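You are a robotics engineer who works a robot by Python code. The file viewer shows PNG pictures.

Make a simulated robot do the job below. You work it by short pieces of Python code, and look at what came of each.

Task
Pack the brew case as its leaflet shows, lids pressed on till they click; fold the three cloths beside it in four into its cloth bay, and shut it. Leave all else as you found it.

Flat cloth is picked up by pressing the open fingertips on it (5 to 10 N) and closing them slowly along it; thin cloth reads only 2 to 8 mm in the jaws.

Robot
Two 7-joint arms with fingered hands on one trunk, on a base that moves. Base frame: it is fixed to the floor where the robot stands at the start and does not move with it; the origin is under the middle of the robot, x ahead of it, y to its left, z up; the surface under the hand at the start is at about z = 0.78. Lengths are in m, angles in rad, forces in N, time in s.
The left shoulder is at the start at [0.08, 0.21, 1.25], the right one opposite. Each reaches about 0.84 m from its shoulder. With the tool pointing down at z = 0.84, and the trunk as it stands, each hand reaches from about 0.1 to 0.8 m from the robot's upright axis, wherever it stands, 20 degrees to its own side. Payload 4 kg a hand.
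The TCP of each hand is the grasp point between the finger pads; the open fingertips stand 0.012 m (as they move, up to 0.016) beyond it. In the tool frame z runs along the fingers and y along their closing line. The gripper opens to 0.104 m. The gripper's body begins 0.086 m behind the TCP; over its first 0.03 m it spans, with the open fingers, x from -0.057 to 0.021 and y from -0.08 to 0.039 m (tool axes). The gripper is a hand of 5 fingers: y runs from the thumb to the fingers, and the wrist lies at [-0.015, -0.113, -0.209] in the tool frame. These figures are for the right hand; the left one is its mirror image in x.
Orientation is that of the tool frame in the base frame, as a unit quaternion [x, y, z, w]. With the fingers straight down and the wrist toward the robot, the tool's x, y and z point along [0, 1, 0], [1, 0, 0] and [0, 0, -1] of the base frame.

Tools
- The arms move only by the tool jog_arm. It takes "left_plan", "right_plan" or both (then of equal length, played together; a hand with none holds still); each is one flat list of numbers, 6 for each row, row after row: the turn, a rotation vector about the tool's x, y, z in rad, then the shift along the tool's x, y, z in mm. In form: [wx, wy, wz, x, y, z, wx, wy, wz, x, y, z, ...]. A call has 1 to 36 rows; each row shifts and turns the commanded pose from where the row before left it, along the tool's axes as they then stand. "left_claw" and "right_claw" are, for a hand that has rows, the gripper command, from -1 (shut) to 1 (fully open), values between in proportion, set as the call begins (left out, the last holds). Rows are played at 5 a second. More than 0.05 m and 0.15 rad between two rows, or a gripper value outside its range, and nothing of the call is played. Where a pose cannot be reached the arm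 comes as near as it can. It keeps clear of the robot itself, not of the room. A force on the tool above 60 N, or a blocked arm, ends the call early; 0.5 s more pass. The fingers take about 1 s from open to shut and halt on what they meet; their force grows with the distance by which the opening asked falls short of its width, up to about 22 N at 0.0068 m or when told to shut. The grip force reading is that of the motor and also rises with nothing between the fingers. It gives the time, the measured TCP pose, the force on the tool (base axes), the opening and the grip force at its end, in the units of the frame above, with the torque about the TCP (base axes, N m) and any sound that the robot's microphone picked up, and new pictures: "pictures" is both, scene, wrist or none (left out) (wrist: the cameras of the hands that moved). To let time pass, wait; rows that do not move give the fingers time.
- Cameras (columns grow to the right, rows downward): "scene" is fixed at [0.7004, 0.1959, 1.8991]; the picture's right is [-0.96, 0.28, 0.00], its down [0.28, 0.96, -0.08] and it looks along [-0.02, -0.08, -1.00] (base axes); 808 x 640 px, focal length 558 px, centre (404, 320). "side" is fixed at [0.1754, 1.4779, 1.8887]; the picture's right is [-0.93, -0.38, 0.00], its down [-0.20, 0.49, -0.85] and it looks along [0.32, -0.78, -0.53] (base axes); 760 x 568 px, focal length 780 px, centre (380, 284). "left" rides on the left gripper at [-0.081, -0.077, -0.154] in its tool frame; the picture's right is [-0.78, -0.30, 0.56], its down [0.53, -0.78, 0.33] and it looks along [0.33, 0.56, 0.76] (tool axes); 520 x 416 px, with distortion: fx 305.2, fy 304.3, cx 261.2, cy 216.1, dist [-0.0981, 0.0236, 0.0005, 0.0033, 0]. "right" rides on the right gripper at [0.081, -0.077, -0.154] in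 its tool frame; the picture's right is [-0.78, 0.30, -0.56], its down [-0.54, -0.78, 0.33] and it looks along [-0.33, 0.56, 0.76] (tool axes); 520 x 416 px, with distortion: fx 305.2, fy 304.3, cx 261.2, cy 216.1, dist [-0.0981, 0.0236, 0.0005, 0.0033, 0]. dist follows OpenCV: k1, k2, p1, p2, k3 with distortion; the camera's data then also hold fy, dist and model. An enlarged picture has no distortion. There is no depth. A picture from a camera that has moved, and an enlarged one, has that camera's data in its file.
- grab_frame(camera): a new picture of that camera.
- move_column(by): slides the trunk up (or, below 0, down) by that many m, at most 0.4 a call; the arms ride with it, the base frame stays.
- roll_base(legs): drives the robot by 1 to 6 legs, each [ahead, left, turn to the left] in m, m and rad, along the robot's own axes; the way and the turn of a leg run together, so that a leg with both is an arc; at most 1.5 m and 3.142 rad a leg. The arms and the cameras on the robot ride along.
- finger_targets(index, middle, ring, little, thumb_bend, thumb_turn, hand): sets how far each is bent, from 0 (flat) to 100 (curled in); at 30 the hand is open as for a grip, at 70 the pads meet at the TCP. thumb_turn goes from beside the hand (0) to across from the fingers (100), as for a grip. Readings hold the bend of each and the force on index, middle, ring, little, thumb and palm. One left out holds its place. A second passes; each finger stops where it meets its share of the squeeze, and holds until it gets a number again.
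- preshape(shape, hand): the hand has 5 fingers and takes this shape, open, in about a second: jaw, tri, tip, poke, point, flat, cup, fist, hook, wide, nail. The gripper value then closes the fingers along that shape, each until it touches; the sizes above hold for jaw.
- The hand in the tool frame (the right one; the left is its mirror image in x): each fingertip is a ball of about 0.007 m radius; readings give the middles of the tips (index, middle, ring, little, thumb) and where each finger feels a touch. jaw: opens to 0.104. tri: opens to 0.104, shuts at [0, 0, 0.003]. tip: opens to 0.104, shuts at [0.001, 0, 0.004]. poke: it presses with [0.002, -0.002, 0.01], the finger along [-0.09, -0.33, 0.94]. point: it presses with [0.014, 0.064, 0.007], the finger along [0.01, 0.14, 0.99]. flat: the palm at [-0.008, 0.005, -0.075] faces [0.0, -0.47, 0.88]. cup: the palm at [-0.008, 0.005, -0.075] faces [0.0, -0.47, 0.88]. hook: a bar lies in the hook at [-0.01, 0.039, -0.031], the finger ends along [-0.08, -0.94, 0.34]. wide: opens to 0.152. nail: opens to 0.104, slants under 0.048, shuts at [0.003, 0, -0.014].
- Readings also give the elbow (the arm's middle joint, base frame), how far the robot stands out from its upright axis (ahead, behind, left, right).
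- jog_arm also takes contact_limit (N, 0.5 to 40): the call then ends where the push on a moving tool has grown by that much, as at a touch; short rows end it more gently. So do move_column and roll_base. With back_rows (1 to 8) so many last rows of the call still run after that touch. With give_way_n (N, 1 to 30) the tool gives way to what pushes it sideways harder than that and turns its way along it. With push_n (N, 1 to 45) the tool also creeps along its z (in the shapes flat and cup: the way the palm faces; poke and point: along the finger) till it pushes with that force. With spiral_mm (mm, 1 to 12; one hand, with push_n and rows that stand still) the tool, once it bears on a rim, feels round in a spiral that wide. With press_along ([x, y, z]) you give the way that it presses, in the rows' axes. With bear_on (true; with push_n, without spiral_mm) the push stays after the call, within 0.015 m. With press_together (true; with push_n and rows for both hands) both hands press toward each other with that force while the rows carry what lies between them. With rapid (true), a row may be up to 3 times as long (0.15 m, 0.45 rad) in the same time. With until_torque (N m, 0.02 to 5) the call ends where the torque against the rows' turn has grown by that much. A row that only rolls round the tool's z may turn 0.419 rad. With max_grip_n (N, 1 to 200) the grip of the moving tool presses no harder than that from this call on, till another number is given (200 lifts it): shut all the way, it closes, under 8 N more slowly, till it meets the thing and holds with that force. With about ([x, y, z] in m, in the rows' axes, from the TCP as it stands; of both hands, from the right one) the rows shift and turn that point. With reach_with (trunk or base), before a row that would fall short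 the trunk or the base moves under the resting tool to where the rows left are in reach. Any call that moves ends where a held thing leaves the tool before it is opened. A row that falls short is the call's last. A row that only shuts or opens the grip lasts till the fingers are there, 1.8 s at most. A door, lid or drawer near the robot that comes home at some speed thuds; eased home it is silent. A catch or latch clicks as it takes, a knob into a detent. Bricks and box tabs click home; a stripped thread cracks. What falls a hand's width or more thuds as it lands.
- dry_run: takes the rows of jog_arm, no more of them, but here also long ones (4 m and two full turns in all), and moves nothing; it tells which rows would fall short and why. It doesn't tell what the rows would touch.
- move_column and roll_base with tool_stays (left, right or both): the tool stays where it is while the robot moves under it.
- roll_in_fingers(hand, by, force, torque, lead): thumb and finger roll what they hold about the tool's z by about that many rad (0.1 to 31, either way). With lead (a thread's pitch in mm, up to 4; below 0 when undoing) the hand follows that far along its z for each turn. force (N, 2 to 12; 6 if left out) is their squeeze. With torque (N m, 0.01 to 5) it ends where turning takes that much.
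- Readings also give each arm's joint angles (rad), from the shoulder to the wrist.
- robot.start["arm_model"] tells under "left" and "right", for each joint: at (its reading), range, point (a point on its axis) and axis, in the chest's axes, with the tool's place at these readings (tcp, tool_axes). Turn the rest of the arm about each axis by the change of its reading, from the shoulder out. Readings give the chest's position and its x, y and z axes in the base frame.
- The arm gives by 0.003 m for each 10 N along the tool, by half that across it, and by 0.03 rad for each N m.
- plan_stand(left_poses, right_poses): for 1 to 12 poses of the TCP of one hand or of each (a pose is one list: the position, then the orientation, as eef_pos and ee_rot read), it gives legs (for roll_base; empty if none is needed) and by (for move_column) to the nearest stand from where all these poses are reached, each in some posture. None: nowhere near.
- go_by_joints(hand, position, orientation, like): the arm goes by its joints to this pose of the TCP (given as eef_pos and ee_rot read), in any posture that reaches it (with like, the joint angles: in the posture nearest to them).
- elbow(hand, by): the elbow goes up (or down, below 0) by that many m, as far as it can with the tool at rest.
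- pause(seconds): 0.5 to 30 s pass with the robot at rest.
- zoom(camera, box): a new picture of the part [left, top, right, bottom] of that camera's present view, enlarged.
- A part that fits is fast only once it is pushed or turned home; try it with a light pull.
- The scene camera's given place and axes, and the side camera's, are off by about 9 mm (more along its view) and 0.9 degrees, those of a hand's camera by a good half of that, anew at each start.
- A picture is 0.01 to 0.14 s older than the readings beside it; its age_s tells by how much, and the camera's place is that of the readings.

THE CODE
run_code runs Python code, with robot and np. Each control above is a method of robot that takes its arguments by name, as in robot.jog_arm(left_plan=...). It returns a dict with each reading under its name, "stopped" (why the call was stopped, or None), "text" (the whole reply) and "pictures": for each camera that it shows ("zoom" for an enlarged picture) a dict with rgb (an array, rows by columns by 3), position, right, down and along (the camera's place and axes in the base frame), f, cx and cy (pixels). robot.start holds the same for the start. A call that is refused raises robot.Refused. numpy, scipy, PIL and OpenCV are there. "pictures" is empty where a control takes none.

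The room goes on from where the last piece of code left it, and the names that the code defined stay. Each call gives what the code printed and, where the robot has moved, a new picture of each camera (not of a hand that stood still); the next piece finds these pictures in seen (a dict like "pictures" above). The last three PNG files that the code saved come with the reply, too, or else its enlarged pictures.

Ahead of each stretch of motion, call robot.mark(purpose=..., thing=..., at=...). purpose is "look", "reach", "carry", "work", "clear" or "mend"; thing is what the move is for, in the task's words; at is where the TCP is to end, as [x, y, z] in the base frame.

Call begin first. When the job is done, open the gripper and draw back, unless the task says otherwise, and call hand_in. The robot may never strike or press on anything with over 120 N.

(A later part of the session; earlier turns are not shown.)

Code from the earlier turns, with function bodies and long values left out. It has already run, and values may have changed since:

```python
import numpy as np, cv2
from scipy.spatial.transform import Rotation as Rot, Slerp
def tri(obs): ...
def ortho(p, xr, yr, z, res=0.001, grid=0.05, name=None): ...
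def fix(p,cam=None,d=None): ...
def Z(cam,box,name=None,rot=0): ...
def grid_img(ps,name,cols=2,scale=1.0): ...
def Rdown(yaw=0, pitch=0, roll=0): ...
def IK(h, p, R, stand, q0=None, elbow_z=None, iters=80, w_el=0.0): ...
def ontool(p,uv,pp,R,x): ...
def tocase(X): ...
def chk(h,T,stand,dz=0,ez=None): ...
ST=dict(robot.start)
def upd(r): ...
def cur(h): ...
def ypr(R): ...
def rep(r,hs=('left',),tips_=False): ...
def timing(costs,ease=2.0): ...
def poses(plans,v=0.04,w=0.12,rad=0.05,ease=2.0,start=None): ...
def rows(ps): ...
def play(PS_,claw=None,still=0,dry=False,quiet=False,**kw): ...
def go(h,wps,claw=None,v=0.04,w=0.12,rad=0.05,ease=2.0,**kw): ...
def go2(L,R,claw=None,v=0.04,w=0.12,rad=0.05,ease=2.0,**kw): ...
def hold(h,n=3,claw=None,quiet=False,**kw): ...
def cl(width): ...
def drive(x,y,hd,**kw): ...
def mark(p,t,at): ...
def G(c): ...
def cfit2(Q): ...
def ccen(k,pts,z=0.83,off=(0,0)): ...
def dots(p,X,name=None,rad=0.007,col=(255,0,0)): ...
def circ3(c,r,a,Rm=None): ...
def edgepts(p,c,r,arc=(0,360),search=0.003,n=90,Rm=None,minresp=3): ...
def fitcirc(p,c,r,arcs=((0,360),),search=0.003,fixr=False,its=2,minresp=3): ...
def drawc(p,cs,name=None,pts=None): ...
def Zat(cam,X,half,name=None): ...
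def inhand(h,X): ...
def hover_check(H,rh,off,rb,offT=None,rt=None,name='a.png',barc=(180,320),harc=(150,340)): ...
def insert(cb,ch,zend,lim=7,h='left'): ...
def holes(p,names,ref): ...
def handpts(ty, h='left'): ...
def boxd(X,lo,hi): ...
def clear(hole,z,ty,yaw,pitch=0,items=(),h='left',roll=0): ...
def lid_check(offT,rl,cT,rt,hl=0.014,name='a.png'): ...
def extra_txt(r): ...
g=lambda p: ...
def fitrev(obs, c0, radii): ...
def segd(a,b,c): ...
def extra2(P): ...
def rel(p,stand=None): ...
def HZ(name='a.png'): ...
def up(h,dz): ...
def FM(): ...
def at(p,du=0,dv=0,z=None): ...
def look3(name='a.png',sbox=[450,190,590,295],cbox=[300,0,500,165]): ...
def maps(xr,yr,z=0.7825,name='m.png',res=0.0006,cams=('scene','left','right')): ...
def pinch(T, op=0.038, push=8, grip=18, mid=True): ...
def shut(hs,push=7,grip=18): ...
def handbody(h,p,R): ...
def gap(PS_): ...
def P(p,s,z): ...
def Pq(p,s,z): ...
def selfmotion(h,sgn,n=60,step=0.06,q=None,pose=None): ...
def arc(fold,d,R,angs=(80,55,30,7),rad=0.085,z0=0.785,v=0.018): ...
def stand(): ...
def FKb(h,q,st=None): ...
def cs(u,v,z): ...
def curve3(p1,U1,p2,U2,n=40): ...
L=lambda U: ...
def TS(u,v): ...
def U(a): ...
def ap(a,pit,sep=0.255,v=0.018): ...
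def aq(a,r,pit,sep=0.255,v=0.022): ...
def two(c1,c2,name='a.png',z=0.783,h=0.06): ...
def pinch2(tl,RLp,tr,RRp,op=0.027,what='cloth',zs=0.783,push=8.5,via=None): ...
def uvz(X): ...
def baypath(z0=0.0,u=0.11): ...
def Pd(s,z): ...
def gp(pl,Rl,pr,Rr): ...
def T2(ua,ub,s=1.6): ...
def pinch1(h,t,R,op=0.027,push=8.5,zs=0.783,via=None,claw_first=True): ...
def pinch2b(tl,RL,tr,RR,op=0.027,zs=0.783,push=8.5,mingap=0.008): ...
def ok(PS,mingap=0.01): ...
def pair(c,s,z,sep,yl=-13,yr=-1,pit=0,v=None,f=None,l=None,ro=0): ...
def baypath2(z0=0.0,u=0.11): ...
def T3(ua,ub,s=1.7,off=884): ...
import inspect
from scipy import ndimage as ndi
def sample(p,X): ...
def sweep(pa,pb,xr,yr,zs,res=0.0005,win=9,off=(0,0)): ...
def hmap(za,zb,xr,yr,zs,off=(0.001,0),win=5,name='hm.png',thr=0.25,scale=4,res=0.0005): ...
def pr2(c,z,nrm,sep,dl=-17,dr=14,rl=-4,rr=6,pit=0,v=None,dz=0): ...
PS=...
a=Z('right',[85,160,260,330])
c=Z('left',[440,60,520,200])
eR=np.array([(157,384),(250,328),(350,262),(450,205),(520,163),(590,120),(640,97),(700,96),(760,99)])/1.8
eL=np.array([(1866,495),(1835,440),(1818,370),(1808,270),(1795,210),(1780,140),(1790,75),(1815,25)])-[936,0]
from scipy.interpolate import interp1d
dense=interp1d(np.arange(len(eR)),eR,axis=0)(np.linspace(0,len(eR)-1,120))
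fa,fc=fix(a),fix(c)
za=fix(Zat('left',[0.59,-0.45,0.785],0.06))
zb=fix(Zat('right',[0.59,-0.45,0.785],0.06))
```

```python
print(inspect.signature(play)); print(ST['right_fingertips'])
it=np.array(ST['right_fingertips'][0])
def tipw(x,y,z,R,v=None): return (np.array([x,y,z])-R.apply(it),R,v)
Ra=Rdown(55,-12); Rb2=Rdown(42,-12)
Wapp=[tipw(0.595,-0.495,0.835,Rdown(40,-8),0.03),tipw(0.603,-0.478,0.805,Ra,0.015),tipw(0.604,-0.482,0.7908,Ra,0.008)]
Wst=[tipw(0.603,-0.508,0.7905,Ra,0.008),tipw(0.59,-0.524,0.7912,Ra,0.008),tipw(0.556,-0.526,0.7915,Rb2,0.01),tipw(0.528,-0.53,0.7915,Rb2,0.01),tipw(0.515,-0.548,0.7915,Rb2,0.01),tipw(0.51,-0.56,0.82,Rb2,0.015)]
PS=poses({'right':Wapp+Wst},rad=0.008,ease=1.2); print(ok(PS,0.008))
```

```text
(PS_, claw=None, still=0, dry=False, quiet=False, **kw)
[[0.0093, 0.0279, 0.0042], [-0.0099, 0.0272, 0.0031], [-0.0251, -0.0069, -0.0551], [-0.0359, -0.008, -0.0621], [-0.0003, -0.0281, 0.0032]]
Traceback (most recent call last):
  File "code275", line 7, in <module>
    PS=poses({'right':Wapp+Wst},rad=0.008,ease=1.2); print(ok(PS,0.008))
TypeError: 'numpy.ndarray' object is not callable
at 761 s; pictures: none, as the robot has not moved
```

```python
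import dis,gc,types
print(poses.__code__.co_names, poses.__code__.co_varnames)
print([ (o.__name__,o.__code__.co_filename) for o in gc.get_objects() if isinstance(o,types.FunctionType) and o.__name__=='dense'])
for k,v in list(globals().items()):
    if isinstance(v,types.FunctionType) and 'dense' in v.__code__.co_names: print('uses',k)
import linecache
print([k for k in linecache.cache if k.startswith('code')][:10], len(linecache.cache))
dis.dis(poses)
```

```text
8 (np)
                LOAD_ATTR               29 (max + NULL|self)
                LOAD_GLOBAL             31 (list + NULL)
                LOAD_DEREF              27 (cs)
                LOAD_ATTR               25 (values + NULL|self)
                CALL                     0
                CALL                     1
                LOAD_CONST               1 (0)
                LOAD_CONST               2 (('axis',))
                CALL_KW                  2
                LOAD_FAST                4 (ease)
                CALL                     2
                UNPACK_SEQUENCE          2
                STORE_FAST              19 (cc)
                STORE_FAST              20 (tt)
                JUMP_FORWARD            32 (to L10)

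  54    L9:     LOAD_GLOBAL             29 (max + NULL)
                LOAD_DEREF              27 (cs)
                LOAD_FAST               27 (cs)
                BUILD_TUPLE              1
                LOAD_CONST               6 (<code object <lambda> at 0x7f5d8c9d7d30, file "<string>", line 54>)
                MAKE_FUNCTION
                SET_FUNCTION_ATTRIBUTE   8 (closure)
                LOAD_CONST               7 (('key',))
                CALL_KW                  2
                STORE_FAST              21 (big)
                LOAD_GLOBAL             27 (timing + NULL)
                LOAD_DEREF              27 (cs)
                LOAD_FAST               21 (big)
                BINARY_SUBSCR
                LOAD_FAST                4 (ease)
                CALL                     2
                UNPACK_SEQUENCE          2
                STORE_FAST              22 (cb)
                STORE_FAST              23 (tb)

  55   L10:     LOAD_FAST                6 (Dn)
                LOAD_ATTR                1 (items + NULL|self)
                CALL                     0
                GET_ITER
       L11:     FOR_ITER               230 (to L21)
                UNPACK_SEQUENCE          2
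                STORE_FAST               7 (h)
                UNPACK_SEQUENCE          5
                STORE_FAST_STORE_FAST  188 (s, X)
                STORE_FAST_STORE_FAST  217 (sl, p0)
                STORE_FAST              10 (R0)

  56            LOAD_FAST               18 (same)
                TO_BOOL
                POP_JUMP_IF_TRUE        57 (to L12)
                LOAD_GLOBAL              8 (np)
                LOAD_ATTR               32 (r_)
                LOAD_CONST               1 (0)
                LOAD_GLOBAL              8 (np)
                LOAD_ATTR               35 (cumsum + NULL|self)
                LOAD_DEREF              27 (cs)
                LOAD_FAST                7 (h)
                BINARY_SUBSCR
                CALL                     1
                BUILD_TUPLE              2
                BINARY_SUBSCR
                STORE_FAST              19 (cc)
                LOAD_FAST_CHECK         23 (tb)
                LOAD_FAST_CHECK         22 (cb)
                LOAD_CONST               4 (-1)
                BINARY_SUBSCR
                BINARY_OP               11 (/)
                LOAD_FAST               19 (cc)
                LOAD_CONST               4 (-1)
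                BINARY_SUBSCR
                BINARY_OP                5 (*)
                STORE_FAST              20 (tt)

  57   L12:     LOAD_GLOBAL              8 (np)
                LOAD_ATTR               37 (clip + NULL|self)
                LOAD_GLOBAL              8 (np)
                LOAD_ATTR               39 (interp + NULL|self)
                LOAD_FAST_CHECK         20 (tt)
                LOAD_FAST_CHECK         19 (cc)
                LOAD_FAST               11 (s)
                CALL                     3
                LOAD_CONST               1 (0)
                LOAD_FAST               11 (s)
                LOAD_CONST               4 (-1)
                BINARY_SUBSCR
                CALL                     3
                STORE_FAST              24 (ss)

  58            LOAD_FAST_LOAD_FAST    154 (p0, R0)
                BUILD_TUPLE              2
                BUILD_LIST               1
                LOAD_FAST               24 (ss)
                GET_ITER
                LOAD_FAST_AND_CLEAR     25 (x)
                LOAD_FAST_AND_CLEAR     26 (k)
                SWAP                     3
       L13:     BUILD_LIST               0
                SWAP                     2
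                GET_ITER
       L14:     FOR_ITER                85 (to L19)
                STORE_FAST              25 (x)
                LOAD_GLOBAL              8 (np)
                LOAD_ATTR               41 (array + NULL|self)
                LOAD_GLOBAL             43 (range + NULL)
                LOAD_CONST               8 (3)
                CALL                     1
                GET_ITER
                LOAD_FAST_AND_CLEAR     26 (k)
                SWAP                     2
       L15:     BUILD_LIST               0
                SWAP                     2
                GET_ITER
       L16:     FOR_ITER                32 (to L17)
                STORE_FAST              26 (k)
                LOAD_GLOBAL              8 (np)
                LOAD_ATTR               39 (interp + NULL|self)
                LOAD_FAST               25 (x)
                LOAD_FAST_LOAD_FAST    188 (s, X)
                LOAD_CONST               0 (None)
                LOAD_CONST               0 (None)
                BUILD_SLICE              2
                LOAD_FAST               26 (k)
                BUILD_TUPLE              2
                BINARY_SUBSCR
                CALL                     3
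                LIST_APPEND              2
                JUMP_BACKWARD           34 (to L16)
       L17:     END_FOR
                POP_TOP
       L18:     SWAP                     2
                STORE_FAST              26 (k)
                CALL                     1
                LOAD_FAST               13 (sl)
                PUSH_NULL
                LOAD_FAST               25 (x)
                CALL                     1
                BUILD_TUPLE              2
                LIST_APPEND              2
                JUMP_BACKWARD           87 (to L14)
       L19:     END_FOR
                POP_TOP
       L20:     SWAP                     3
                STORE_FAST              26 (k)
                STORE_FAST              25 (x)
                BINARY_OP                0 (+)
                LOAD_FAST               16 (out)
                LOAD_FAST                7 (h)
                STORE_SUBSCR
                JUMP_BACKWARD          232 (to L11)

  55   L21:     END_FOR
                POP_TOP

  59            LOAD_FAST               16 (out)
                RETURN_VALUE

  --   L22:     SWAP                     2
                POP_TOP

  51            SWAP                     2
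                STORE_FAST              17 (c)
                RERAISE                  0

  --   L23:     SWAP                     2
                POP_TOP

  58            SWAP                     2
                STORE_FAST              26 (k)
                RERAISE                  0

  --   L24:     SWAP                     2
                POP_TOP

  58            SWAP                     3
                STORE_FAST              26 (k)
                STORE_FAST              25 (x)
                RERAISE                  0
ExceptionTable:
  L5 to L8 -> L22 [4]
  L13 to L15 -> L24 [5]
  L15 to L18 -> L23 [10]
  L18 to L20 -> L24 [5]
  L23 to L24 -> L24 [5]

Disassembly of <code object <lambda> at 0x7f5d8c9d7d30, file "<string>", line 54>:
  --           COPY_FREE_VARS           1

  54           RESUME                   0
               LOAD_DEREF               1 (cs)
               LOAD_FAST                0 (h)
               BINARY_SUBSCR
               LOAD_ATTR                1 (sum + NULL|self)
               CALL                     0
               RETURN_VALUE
at 761 s; pictures: none, as the robot has not moved
```

```python
import io
s_=io.StringIO(); dis.dis(poses,file=s_); t_=s_.getvalue()
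L=[' '.join(l.split()) for l in t_.splitlines() if l.strip()]
i=[k for k,l in enumerate(L) if 'timing' in l][0]
print(' | '.join(L[:i]).replace('LOAD_','').replace('STORE_FAST','ST'))
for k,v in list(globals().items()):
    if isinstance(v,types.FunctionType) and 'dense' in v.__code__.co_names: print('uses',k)
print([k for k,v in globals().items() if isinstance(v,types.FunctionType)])
```

```text
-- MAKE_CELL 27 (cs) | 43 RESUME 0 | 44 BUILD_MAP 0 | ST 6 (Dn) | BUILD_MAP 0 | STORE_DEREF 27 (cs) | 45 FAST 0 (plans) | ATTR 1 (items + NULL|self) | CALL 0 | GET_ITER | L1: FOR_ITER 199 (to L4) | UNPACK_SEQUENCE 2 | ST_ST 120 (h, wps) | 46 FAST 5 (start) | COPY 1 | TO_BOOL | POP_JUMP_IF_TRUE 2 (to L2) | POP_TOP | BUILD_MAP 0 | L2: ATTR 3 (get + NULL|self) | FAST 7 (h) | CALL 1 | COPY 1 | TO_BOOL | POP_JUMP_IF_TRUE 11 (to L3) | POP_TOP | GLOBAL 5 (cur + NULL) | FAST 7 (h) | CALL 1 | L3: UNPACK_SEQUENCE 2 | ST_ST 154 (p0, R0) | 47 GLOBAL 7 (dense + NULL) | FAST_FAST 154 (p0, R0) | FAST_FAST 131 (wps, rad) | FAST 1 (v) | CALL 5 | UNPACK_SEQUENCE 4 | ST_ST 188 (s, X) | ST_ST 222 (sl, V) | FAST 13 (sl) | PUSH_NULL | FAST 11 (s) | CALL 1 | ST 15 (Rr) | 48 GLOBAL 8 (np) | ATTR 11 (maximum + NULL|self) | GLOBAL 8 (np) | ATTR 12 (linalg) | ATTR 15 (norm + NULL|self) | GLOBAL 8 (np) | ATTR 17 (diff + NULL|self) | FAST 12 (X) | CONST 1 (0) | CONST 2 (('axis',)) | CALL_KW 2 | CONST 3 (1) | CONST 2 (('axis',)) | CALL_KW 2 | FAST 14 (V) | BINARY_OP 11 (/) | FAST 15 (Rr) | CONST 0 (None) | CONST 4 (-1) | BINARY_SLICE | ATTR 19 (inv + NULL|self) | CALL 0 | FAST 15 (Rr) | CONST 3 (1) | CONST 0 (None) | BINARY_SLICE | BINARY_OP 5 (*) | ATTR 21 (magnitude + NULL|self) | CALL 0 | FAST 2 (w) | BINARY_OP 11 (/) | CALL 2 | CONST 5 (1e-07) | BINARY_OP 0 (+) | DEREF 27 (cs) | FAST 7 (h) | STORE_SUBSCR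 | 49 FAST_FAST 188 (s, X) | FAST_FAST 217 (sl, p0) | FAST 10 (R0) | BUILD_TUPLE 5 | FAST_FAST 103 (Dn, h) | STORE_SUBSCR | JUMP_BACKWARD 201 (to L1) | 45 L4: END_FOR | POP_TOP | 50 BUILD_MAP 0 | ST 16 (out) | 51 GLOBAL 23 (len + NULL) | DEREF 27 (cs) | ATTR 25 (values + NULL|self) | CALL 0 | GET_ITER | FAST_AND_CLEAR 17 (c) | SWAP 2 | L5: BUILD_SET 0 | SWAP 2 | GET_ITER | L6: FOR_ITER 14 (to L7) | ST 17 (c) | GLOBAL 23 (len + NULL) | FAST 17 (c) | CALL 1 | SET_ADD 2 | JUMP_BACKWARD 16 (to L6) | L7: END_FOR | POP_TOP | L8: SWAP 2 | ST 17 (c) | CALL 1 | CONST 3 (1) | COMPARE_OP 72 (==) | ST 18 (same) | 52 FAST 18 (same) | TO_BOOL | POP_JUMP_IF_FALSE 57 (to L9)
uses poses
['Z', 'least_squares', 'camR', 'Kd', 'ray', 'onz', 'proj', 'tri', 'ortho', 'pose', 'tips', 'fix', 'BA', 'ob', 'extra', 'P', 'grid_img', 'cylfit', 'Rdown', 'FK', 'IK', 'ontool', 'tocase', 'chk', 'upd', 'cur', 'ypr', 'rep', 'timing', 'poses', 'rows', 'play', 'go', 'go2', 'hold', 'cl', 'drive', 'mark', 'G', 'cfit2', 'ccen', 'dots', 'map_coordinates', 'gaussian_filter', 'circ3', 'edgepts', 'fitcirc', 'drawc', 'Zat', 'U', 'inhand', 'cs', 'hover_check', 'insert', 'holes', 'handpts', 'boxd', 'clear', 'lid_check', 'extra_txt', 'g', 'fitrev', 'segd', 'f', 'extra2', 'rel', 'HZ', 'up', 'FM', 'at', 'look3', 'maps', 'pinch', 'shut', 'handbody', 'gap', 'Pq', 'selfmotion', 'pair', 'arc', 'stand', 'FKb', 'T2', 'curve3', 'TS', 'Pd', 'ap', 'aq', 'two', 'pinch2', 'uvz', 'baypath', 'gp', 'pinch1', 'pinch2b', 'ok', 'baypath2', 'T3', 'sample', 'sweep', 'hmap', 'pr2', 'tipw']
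at 761 s; pictures: none, as the robot has not moved
```

```python
from scipy.spatial.transform import Slerp
def dense(p0,R0,wps,rad,v):
    Pp=[np.array(p0,float)]+[np.array(w_[0],float) for w_ in wps]; Rs=[R0]+[w_[1] for w_ in wps]
    vs=[(w_[2] if len(w_)>2 and w_[2] else v) for w_ in wps]; n_=len(wps); M=60
    s=np.linspace(0,n_,n_*M+1); Pp=np.array(Pp)
    X=np.stack([np.interp(s,np.arange(n_+1),Pp[:,k]) for k in range(3)],1)
    Ls=np.linalg.norm(np.diff(Pp,axis=0),axis=1)
    for i in range(1,n_):
        if min(Ls[i-1],Ls[i])<1e-5: continue
        r_=min(rad,0.48*Ls[i-1],0.48*Ls[i]); fa_,fb_=r_/Ls[i-1],r_/Ls[i]
        A=Pp[i]+(Pp[i-1]-Pp[i])*fa_; B=Pp[i]+(Pp[i+1]-Pp[i])*fb_
        m=(s>i-fa_)&(s<i+fb_); t=np.where(s[m]<i,0.5*(s[m]-i+fa_)/fa_,0.5+0.5*(s[m]-i)/fb_)[:,None]
        X[m]=(1-t)**2*A+2*t*(1-t)*Pp[i]+t**2*B
    V=np.repeat(vs,M).astype(float); V=ndi.gaussian_filter1d(V,M/6,mode='nearest')
    return s,X,Slerp(np.arange(n_+1),Rot.concatenate(Rs)),V
PS=poses({'right':Wapp+Wst},rad=0.008,ease=1.2); print(ok(PS,0.008))
print(np.round([p_+R_.apply(it) for p_,R_ in PS['right']],4))
```

```text
gap 0.114
dry 28 rows: every row is in reach
True
[[ 0.5628 -0.5456  0.8606]
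 [ 0.5654 -0.5418  0.8588]
 [ 0.5713 -0.5331  0.8546]
 [ 0.577  -0.5244  0.8503]
 [ 0.5823 -0.516   0.8461]
 [ 0.5873 -0.5078  0.8419]
 [ 0.592  -0.5     0.8377]
 [ 0.5962 -0.4923  0.8304]
 [ 0.5997 -0.4849  0.8176]
 [ 0.6023 -0.4793  0.8054]
 [ 0.6036 -0.4803  0.7969]
 [ 0.6038 -0.4854  0.7913]
 [ 0.6036 -0.4932  0.7907]
 [ 0.6032 -0.5011  0.7906]
 [ 0.6014 -0.5087  0.7906]
 [ 0.5971 -0.5153  0.7908]
 [ 0.5917 -0.521   0.7911]
 [ 0.5843 -0.5242  0.7912]
 [ 0.5761 -0.5247  0.7913]
 [ 0.5677 -0.5252  0.7914]
 [ 0.5593 -0.5258  0.7915]
 [ 0.55   -0.5269  0.7915]
 [ 0.5403 -0.5282  0.7915]
 [ 0.5307 -0.5304  0.7915]
 [ 0.5232 -0.5366  0.7915]
 [ 0.5175 -0.5447  0.792 ]
 [ 0.5133 -0.5521  0.8012]
 [ 0.511  -0.5576  0.8144]
 [ 0.51   -0.56    0.82  ]]
at 761 s; pictures: scene, side
```

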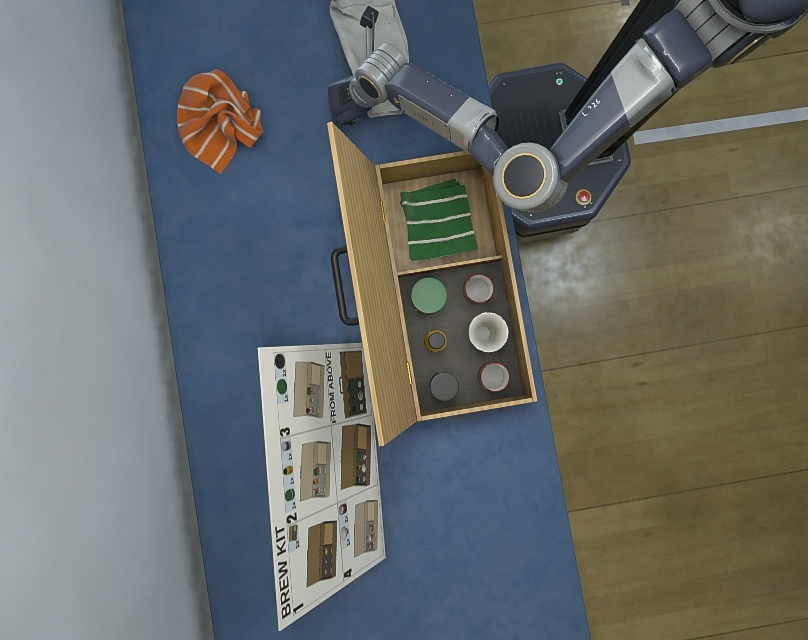

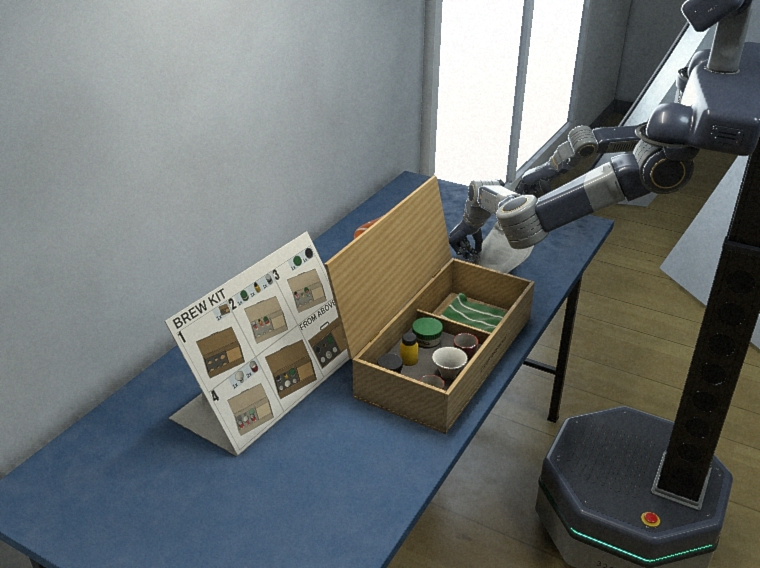

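```python
mark('mend','white cloth',list(Wst[-1][0]))
upd(robot.finger_targets(middle=92,hand='right'))
print(ST['right_fingertips']); it=np.array(ST['right_fingertips'][0])
Wapp=[tipw(0.595,-0.495,0.835,Rdown(40,-8),0.03),tipw(0.603,-0.478,0.805,Ra,0.015),tipw(0.604,-0.482,0.7908,Ra,0.008)]
Wst=[tipw(0.603,-0.508,0.7905,Ra,0.008),tipw(0.59,-0.522,0.7912,Ra,0.008)]
PS=poses({'right':Wapp+Wst},rad=0.008,ease=1.2); play(PS)
a=Z('right',[130,150,370,380]); grid_img([a,Z('left',[400,20,520,240])],'a.png',scale=1.7)
```

```text
[[0.0093, 0.0279, 0.0042], [-0.0104, -0.0071, -0.0134], [-0.0251, -0.0069, -0.0551], [-0.0359, -0.008, -0.0621], [-0.0003, -0.0281, 0.0032]]
t=766.5 right [ 0.5824 -0.5493  0.801 ] ypr [ 55.1 -12.1  -0.2] F [ 0.1  1.5 -0.2] w 0.0411 g 0.1 ff [0.0, 0.0, 0.1, 0.0, 0.1, 0.0] el [0.293, -0.736, 1.119]
at 766 s; pictures: scene, right, side, a.png
```

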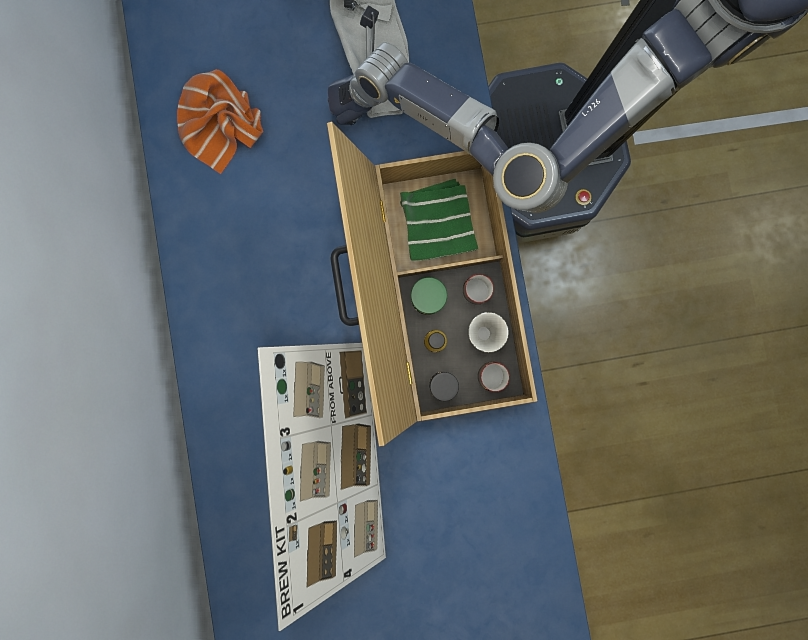

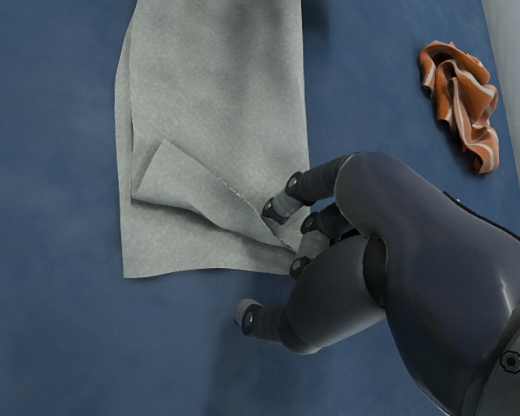

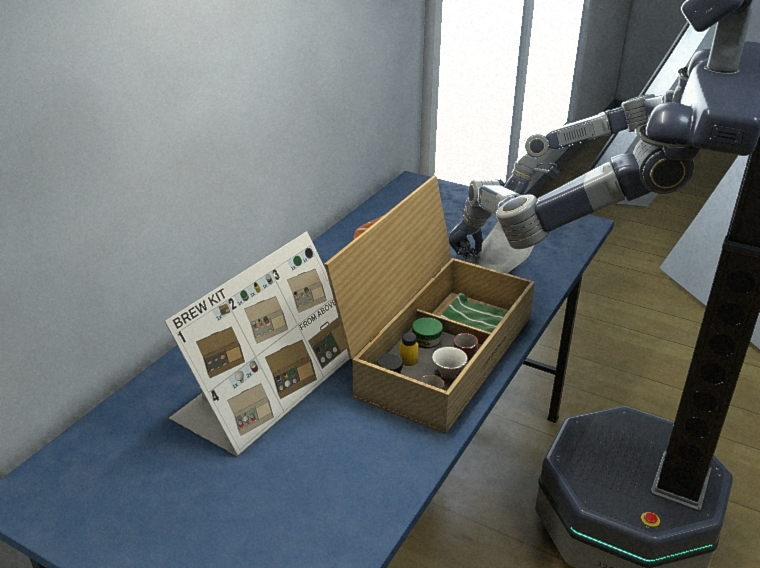

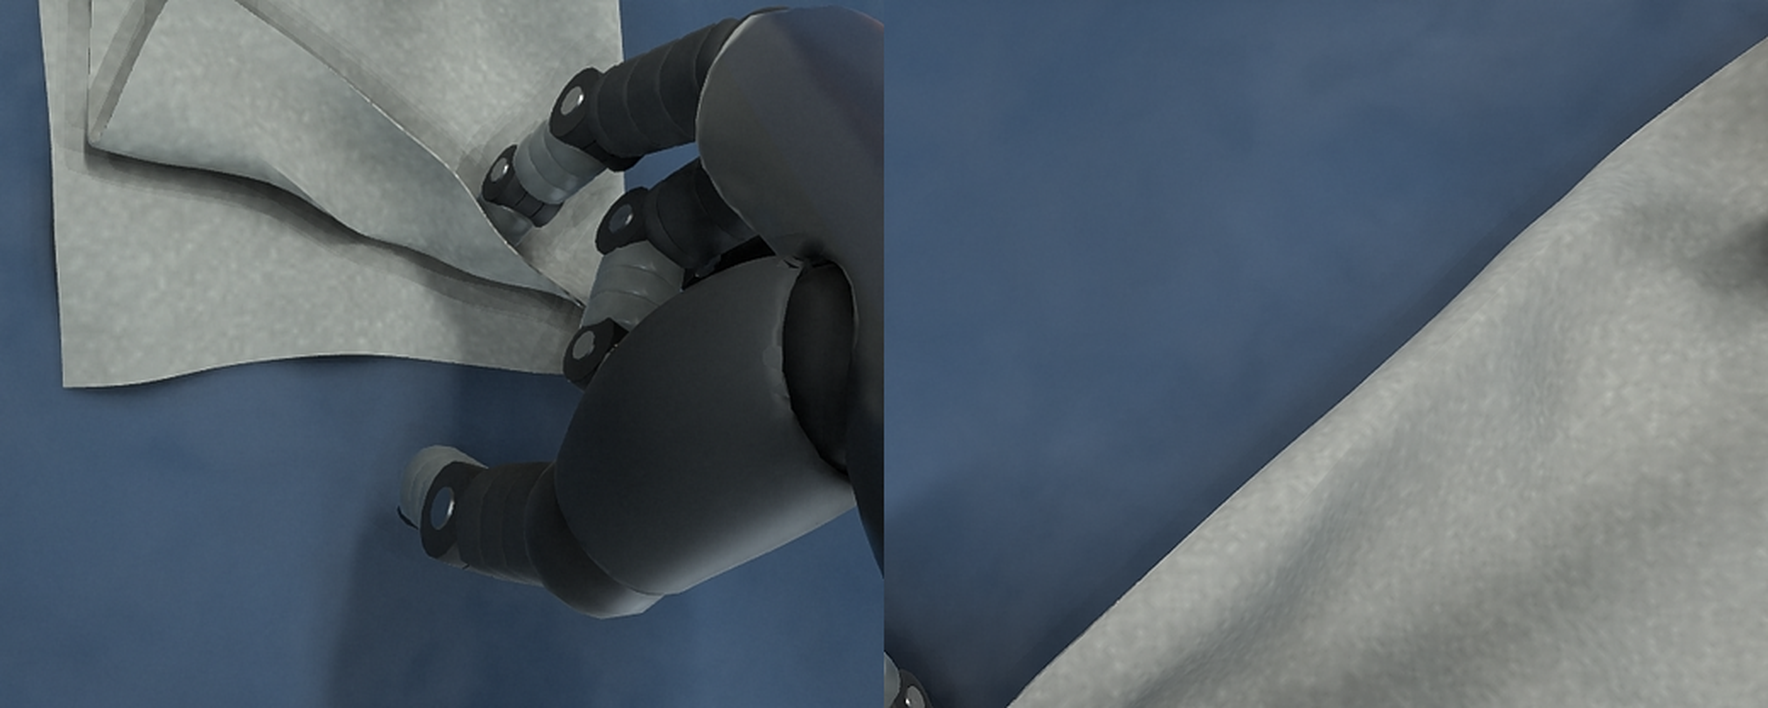

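```python
Rb2=Rdown(50,-4); Rb3=Rdown(55,0)
Wst=[tipw(0.56,-0.528,0.7912,Rb2,0.008),tipw(0.535,-0.534,0.7912,Rb3,0.008),tipw(0.526,-0.545,0.7912,Rb3,0.008)]
PS=poses({'right':Wst},rad=0.01,ease=1.2); play(PS)
a=Z('right',[130,120,370,350]); grid_img([a],'a.png',scale=1.7)
```

```text
t=769.4 right [ 0.5171 -0.5733  0.7958] ypr [54.6 -0.1 -0. ] F [0.3 2.  0.6] w 0.0411 g 0.0 ff [0.0, 0.0, 0.1, 0.0, 0.0, 0.0] el [0.184, -0.757, 1.088]
at 769 s; pictures: scene, right, side, a.png
```

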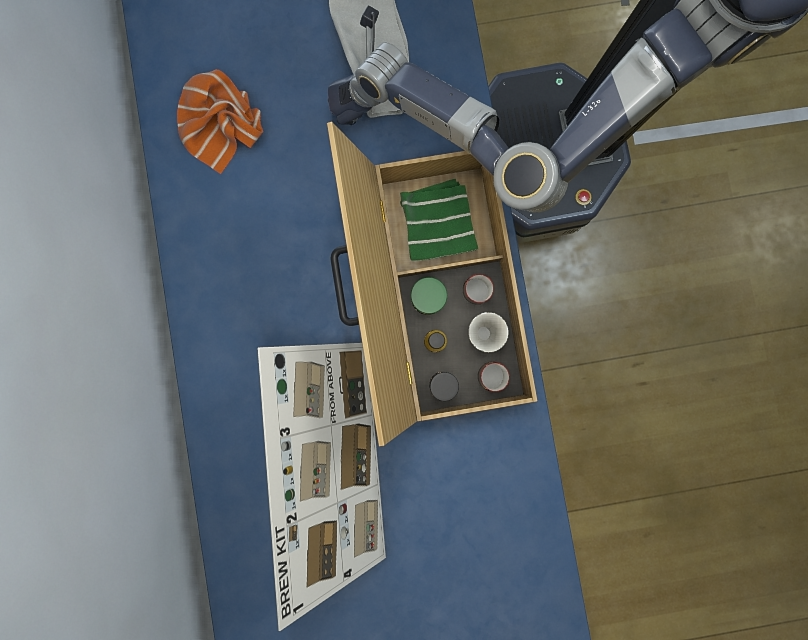

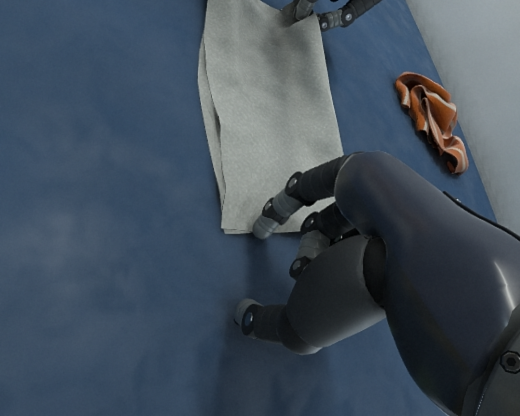

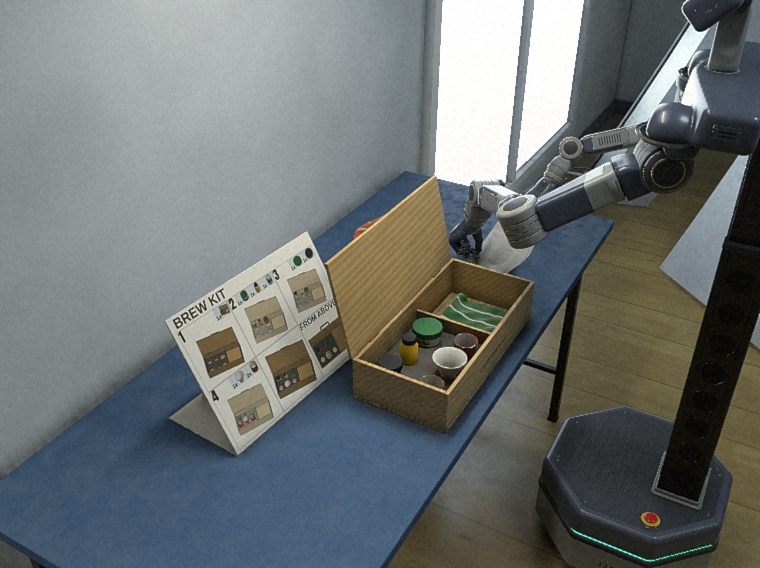

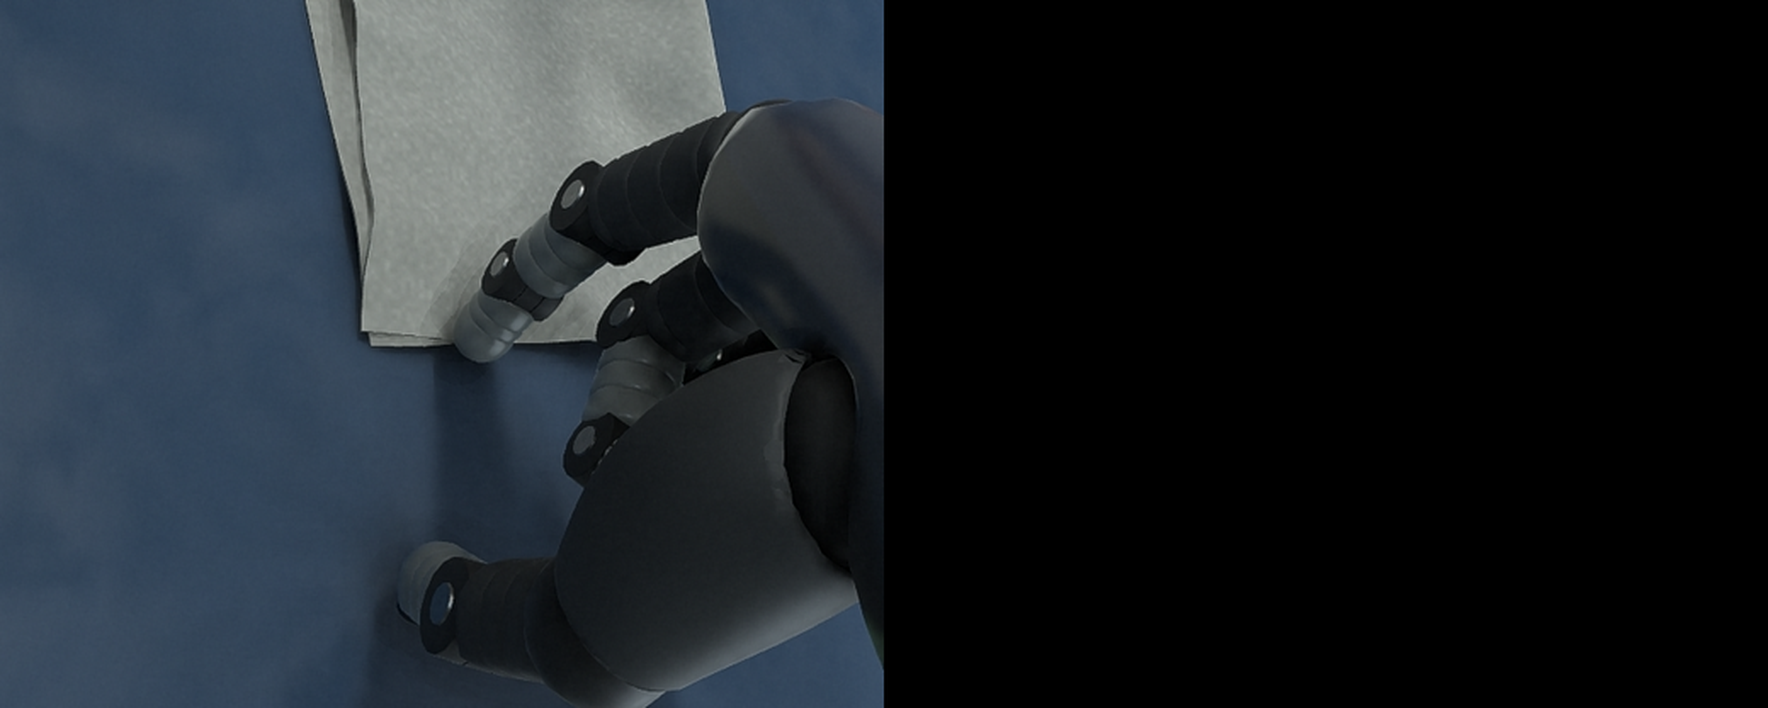

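```python
mark('reach','white cloth',[0.567,-0.415,0.85])
PS=poses({'left':[([0.629,-0.314,0.812],Rdown(-16,-18,-12.5),0.003),([0.634,-0.316,0.84],Rdown(-17,-15,-10),0.014),([0.61,-0.35,0.865],Rdown(-50,-6,-4),0.025),([0.567,-0.41,0.85],Rdown(-90),0.025)],
 'right':[([0.517,-0.575,0.805],Rb3,0.01),([0.52,-0.585,0.835],Rb3,0.02),([0.54,-0.61,0.875],Rdown(50),0.025),([0.56,-0.635,0.89],Rdown(45),0.025)]},rad=0.02,ease=1.3,w=0.13)
if ok(PS):
    hold('left',2,claw=cl(0.042),max_grip_n=200,quiet=True)
    play(PS,claw={'right':cl(0.03),'left':cl(0.046)})
    maps((0.46,0.68),(-0.60,-0.25),res=0.00055)
```

```text
hand gap 0.138, tcp distance 0.229..0.289
dry 15 rows: every row is in reach
t=774.7 left [ 0.5675 -0.4102  0.85  ] ypr [-89.7  -0.3  -0.3] F [-1.3  1.2 -0.6] w 0.0442 g 0.1 ff [0.0, 0.0, 0.0, 0.0, 0.1, 0.1] el [0.463, -0.026, 1.121]
t=774.7 right [ 0.5614 -0.6346  0.8896] ypr [45.2  0.2  0.4] F [-0.5 -1.1 -0.4] w 0.0304 g 0.0 ff [0.1, 0.0, 0.0, 0.1, 0.0, 0.0] el [0.196, -0.78, 1.134]
   off target right [ 1.4  0.4 -0.4]
at 775 s; pictures: scene, right, left, side, m.png
```

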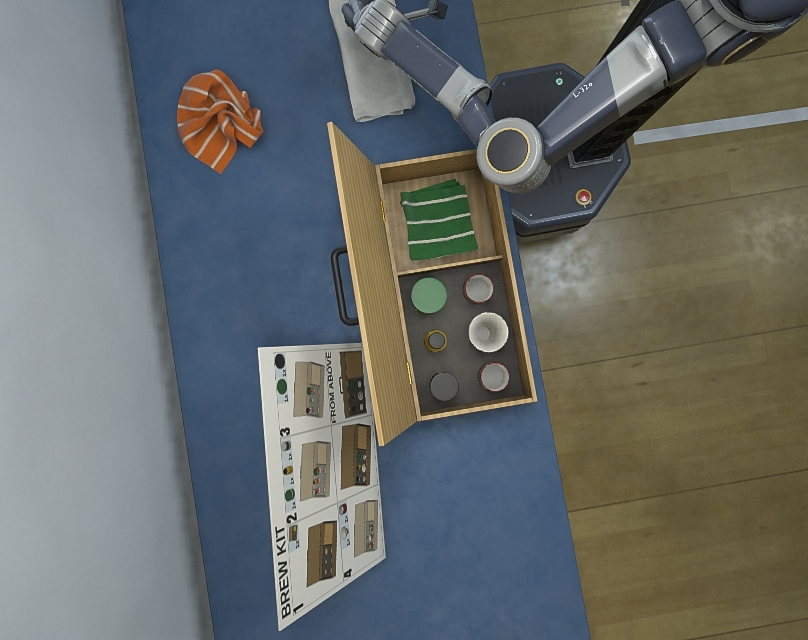

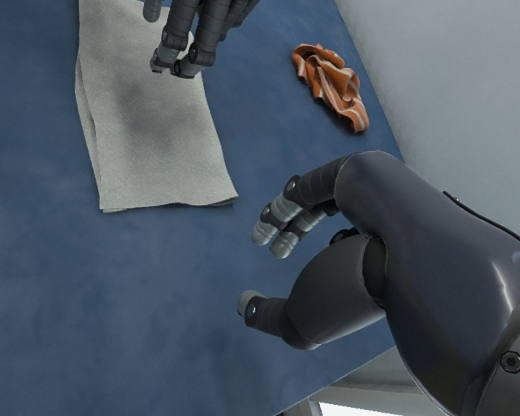

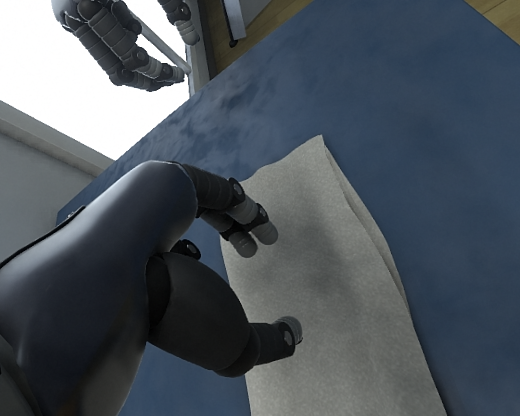

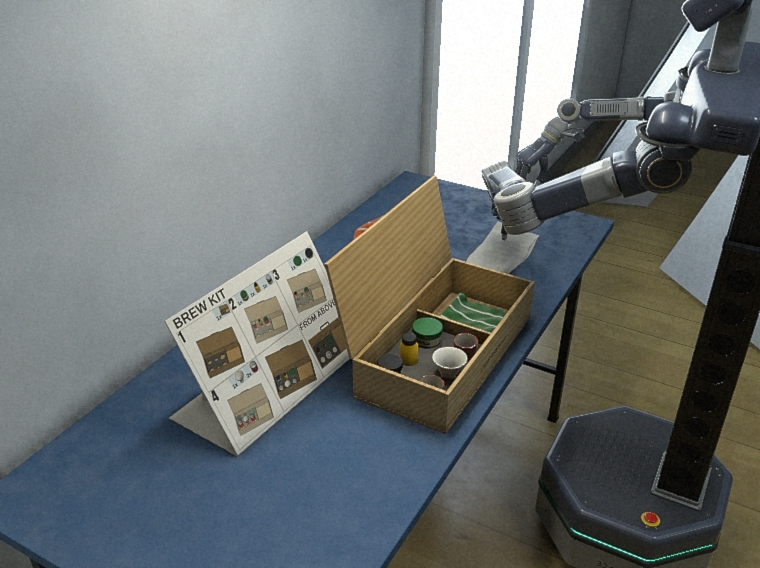

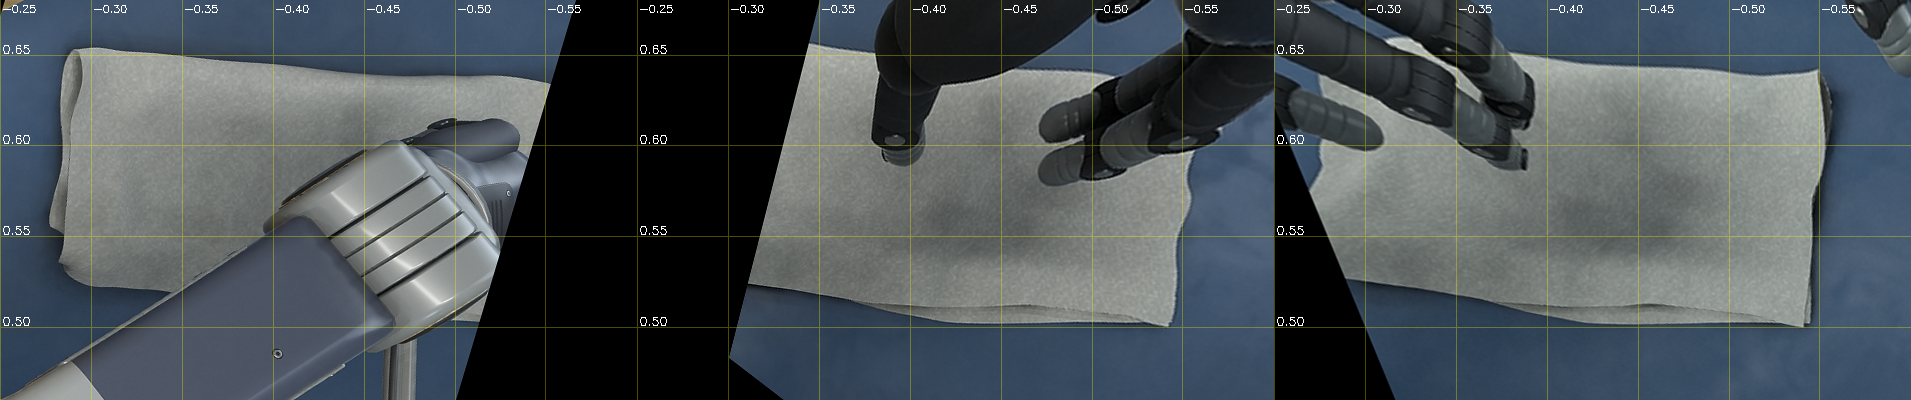

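```python
a=Z('scene',[345,70,425,130]); b=Z('side',[455,225,545,285]); grid_img([a,b],'a.png',scale=1.2)
ortho(fix(a),(0.49,0.67),(-0.37,-0.25),0.783,0.0002,0.01,'b.png')
```

```text
at 775 s; pictures: a.png, b.png
```

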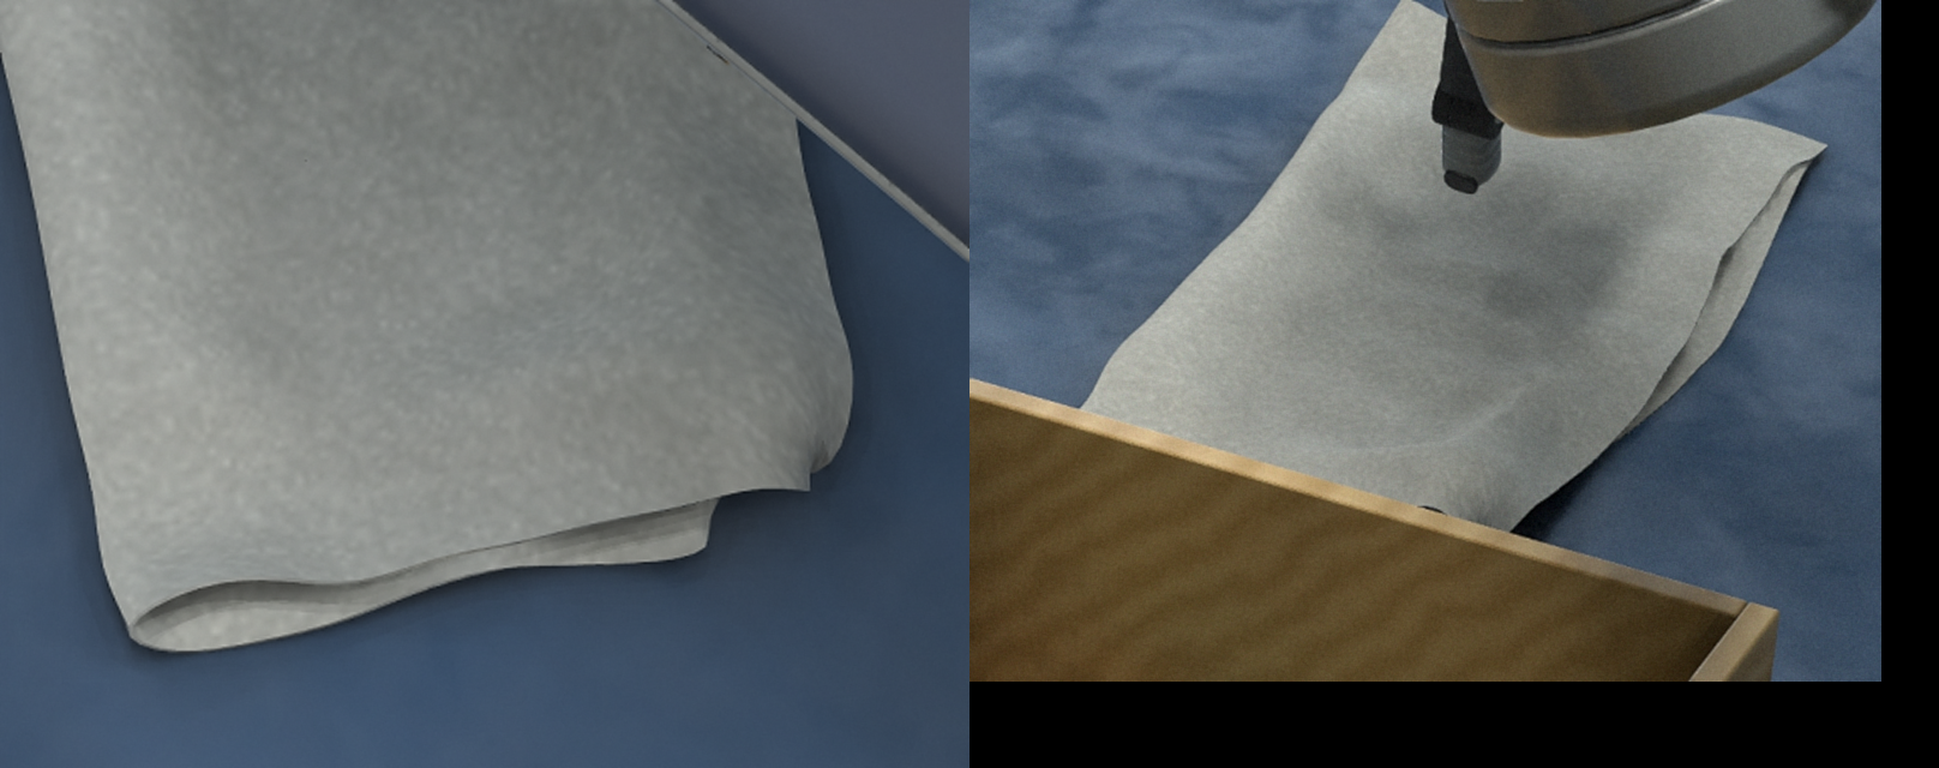

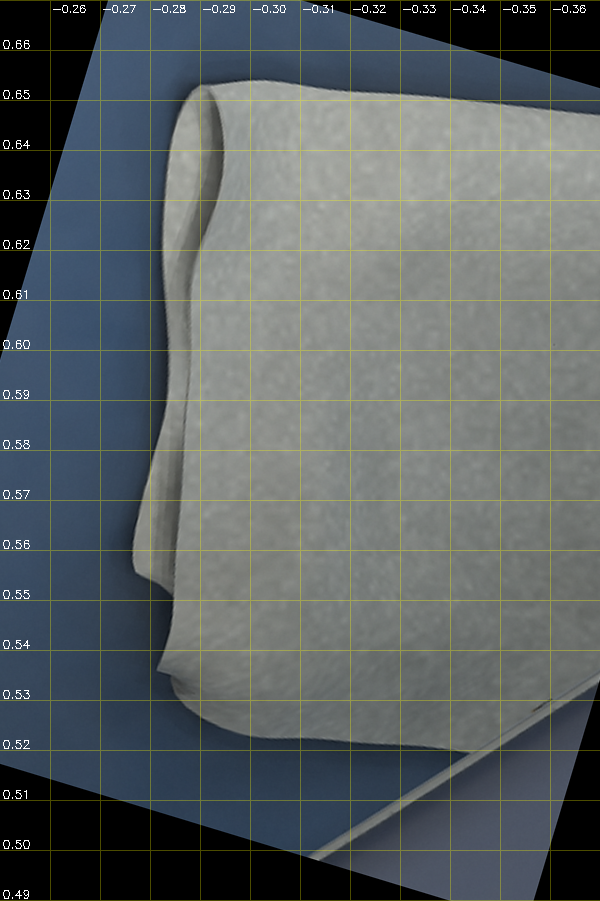

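```python
t2=np.array([0.575,-0.414]); R2=Rdown(-93)
mark('work','white cloth',[*t2,0.792])
pinch1('left',t2,R2,op=0.046,zs=0.785,push=9)
go('left',[([*t2,0.828],R2,0.014)],ease=1.2)
grid_img([Zat('left',[*t2,0.81],0.07),Zat('right',[*t2,0.80],0.08)],'a.png',scale=1.7)
```

```text
* left_mean force [0.14, 0.43, 7.61]
  * right_mean force [-0.29, -0.15, -1.13]
t=779.9 left [ 0.5757 -0.4173  0.7917] ypr [-93.2   0.7   0.4] F [0.9 0.9 9.7] w 0.0088 g 18.2 ff [0.0, 0.1, 0.0, 0.0, 0.0, 0.0] el [0.448, -0.052, 1.086]
t=781.1 left [ 0.5746 -0.4113  0.8232] ypr [-93.1  -0.2  -0. ] F [-1.8  2.3 -1.1] w 0.0062 g 17.8 ff [0.0, 0.0, 0.0, 0.0, 0.0, 0.1] el [0.454, -0.039, 1.1]
   off target left [-0.4  2.7 -4.8]
at 781 s; pictures: scene, left, side, a.png
```

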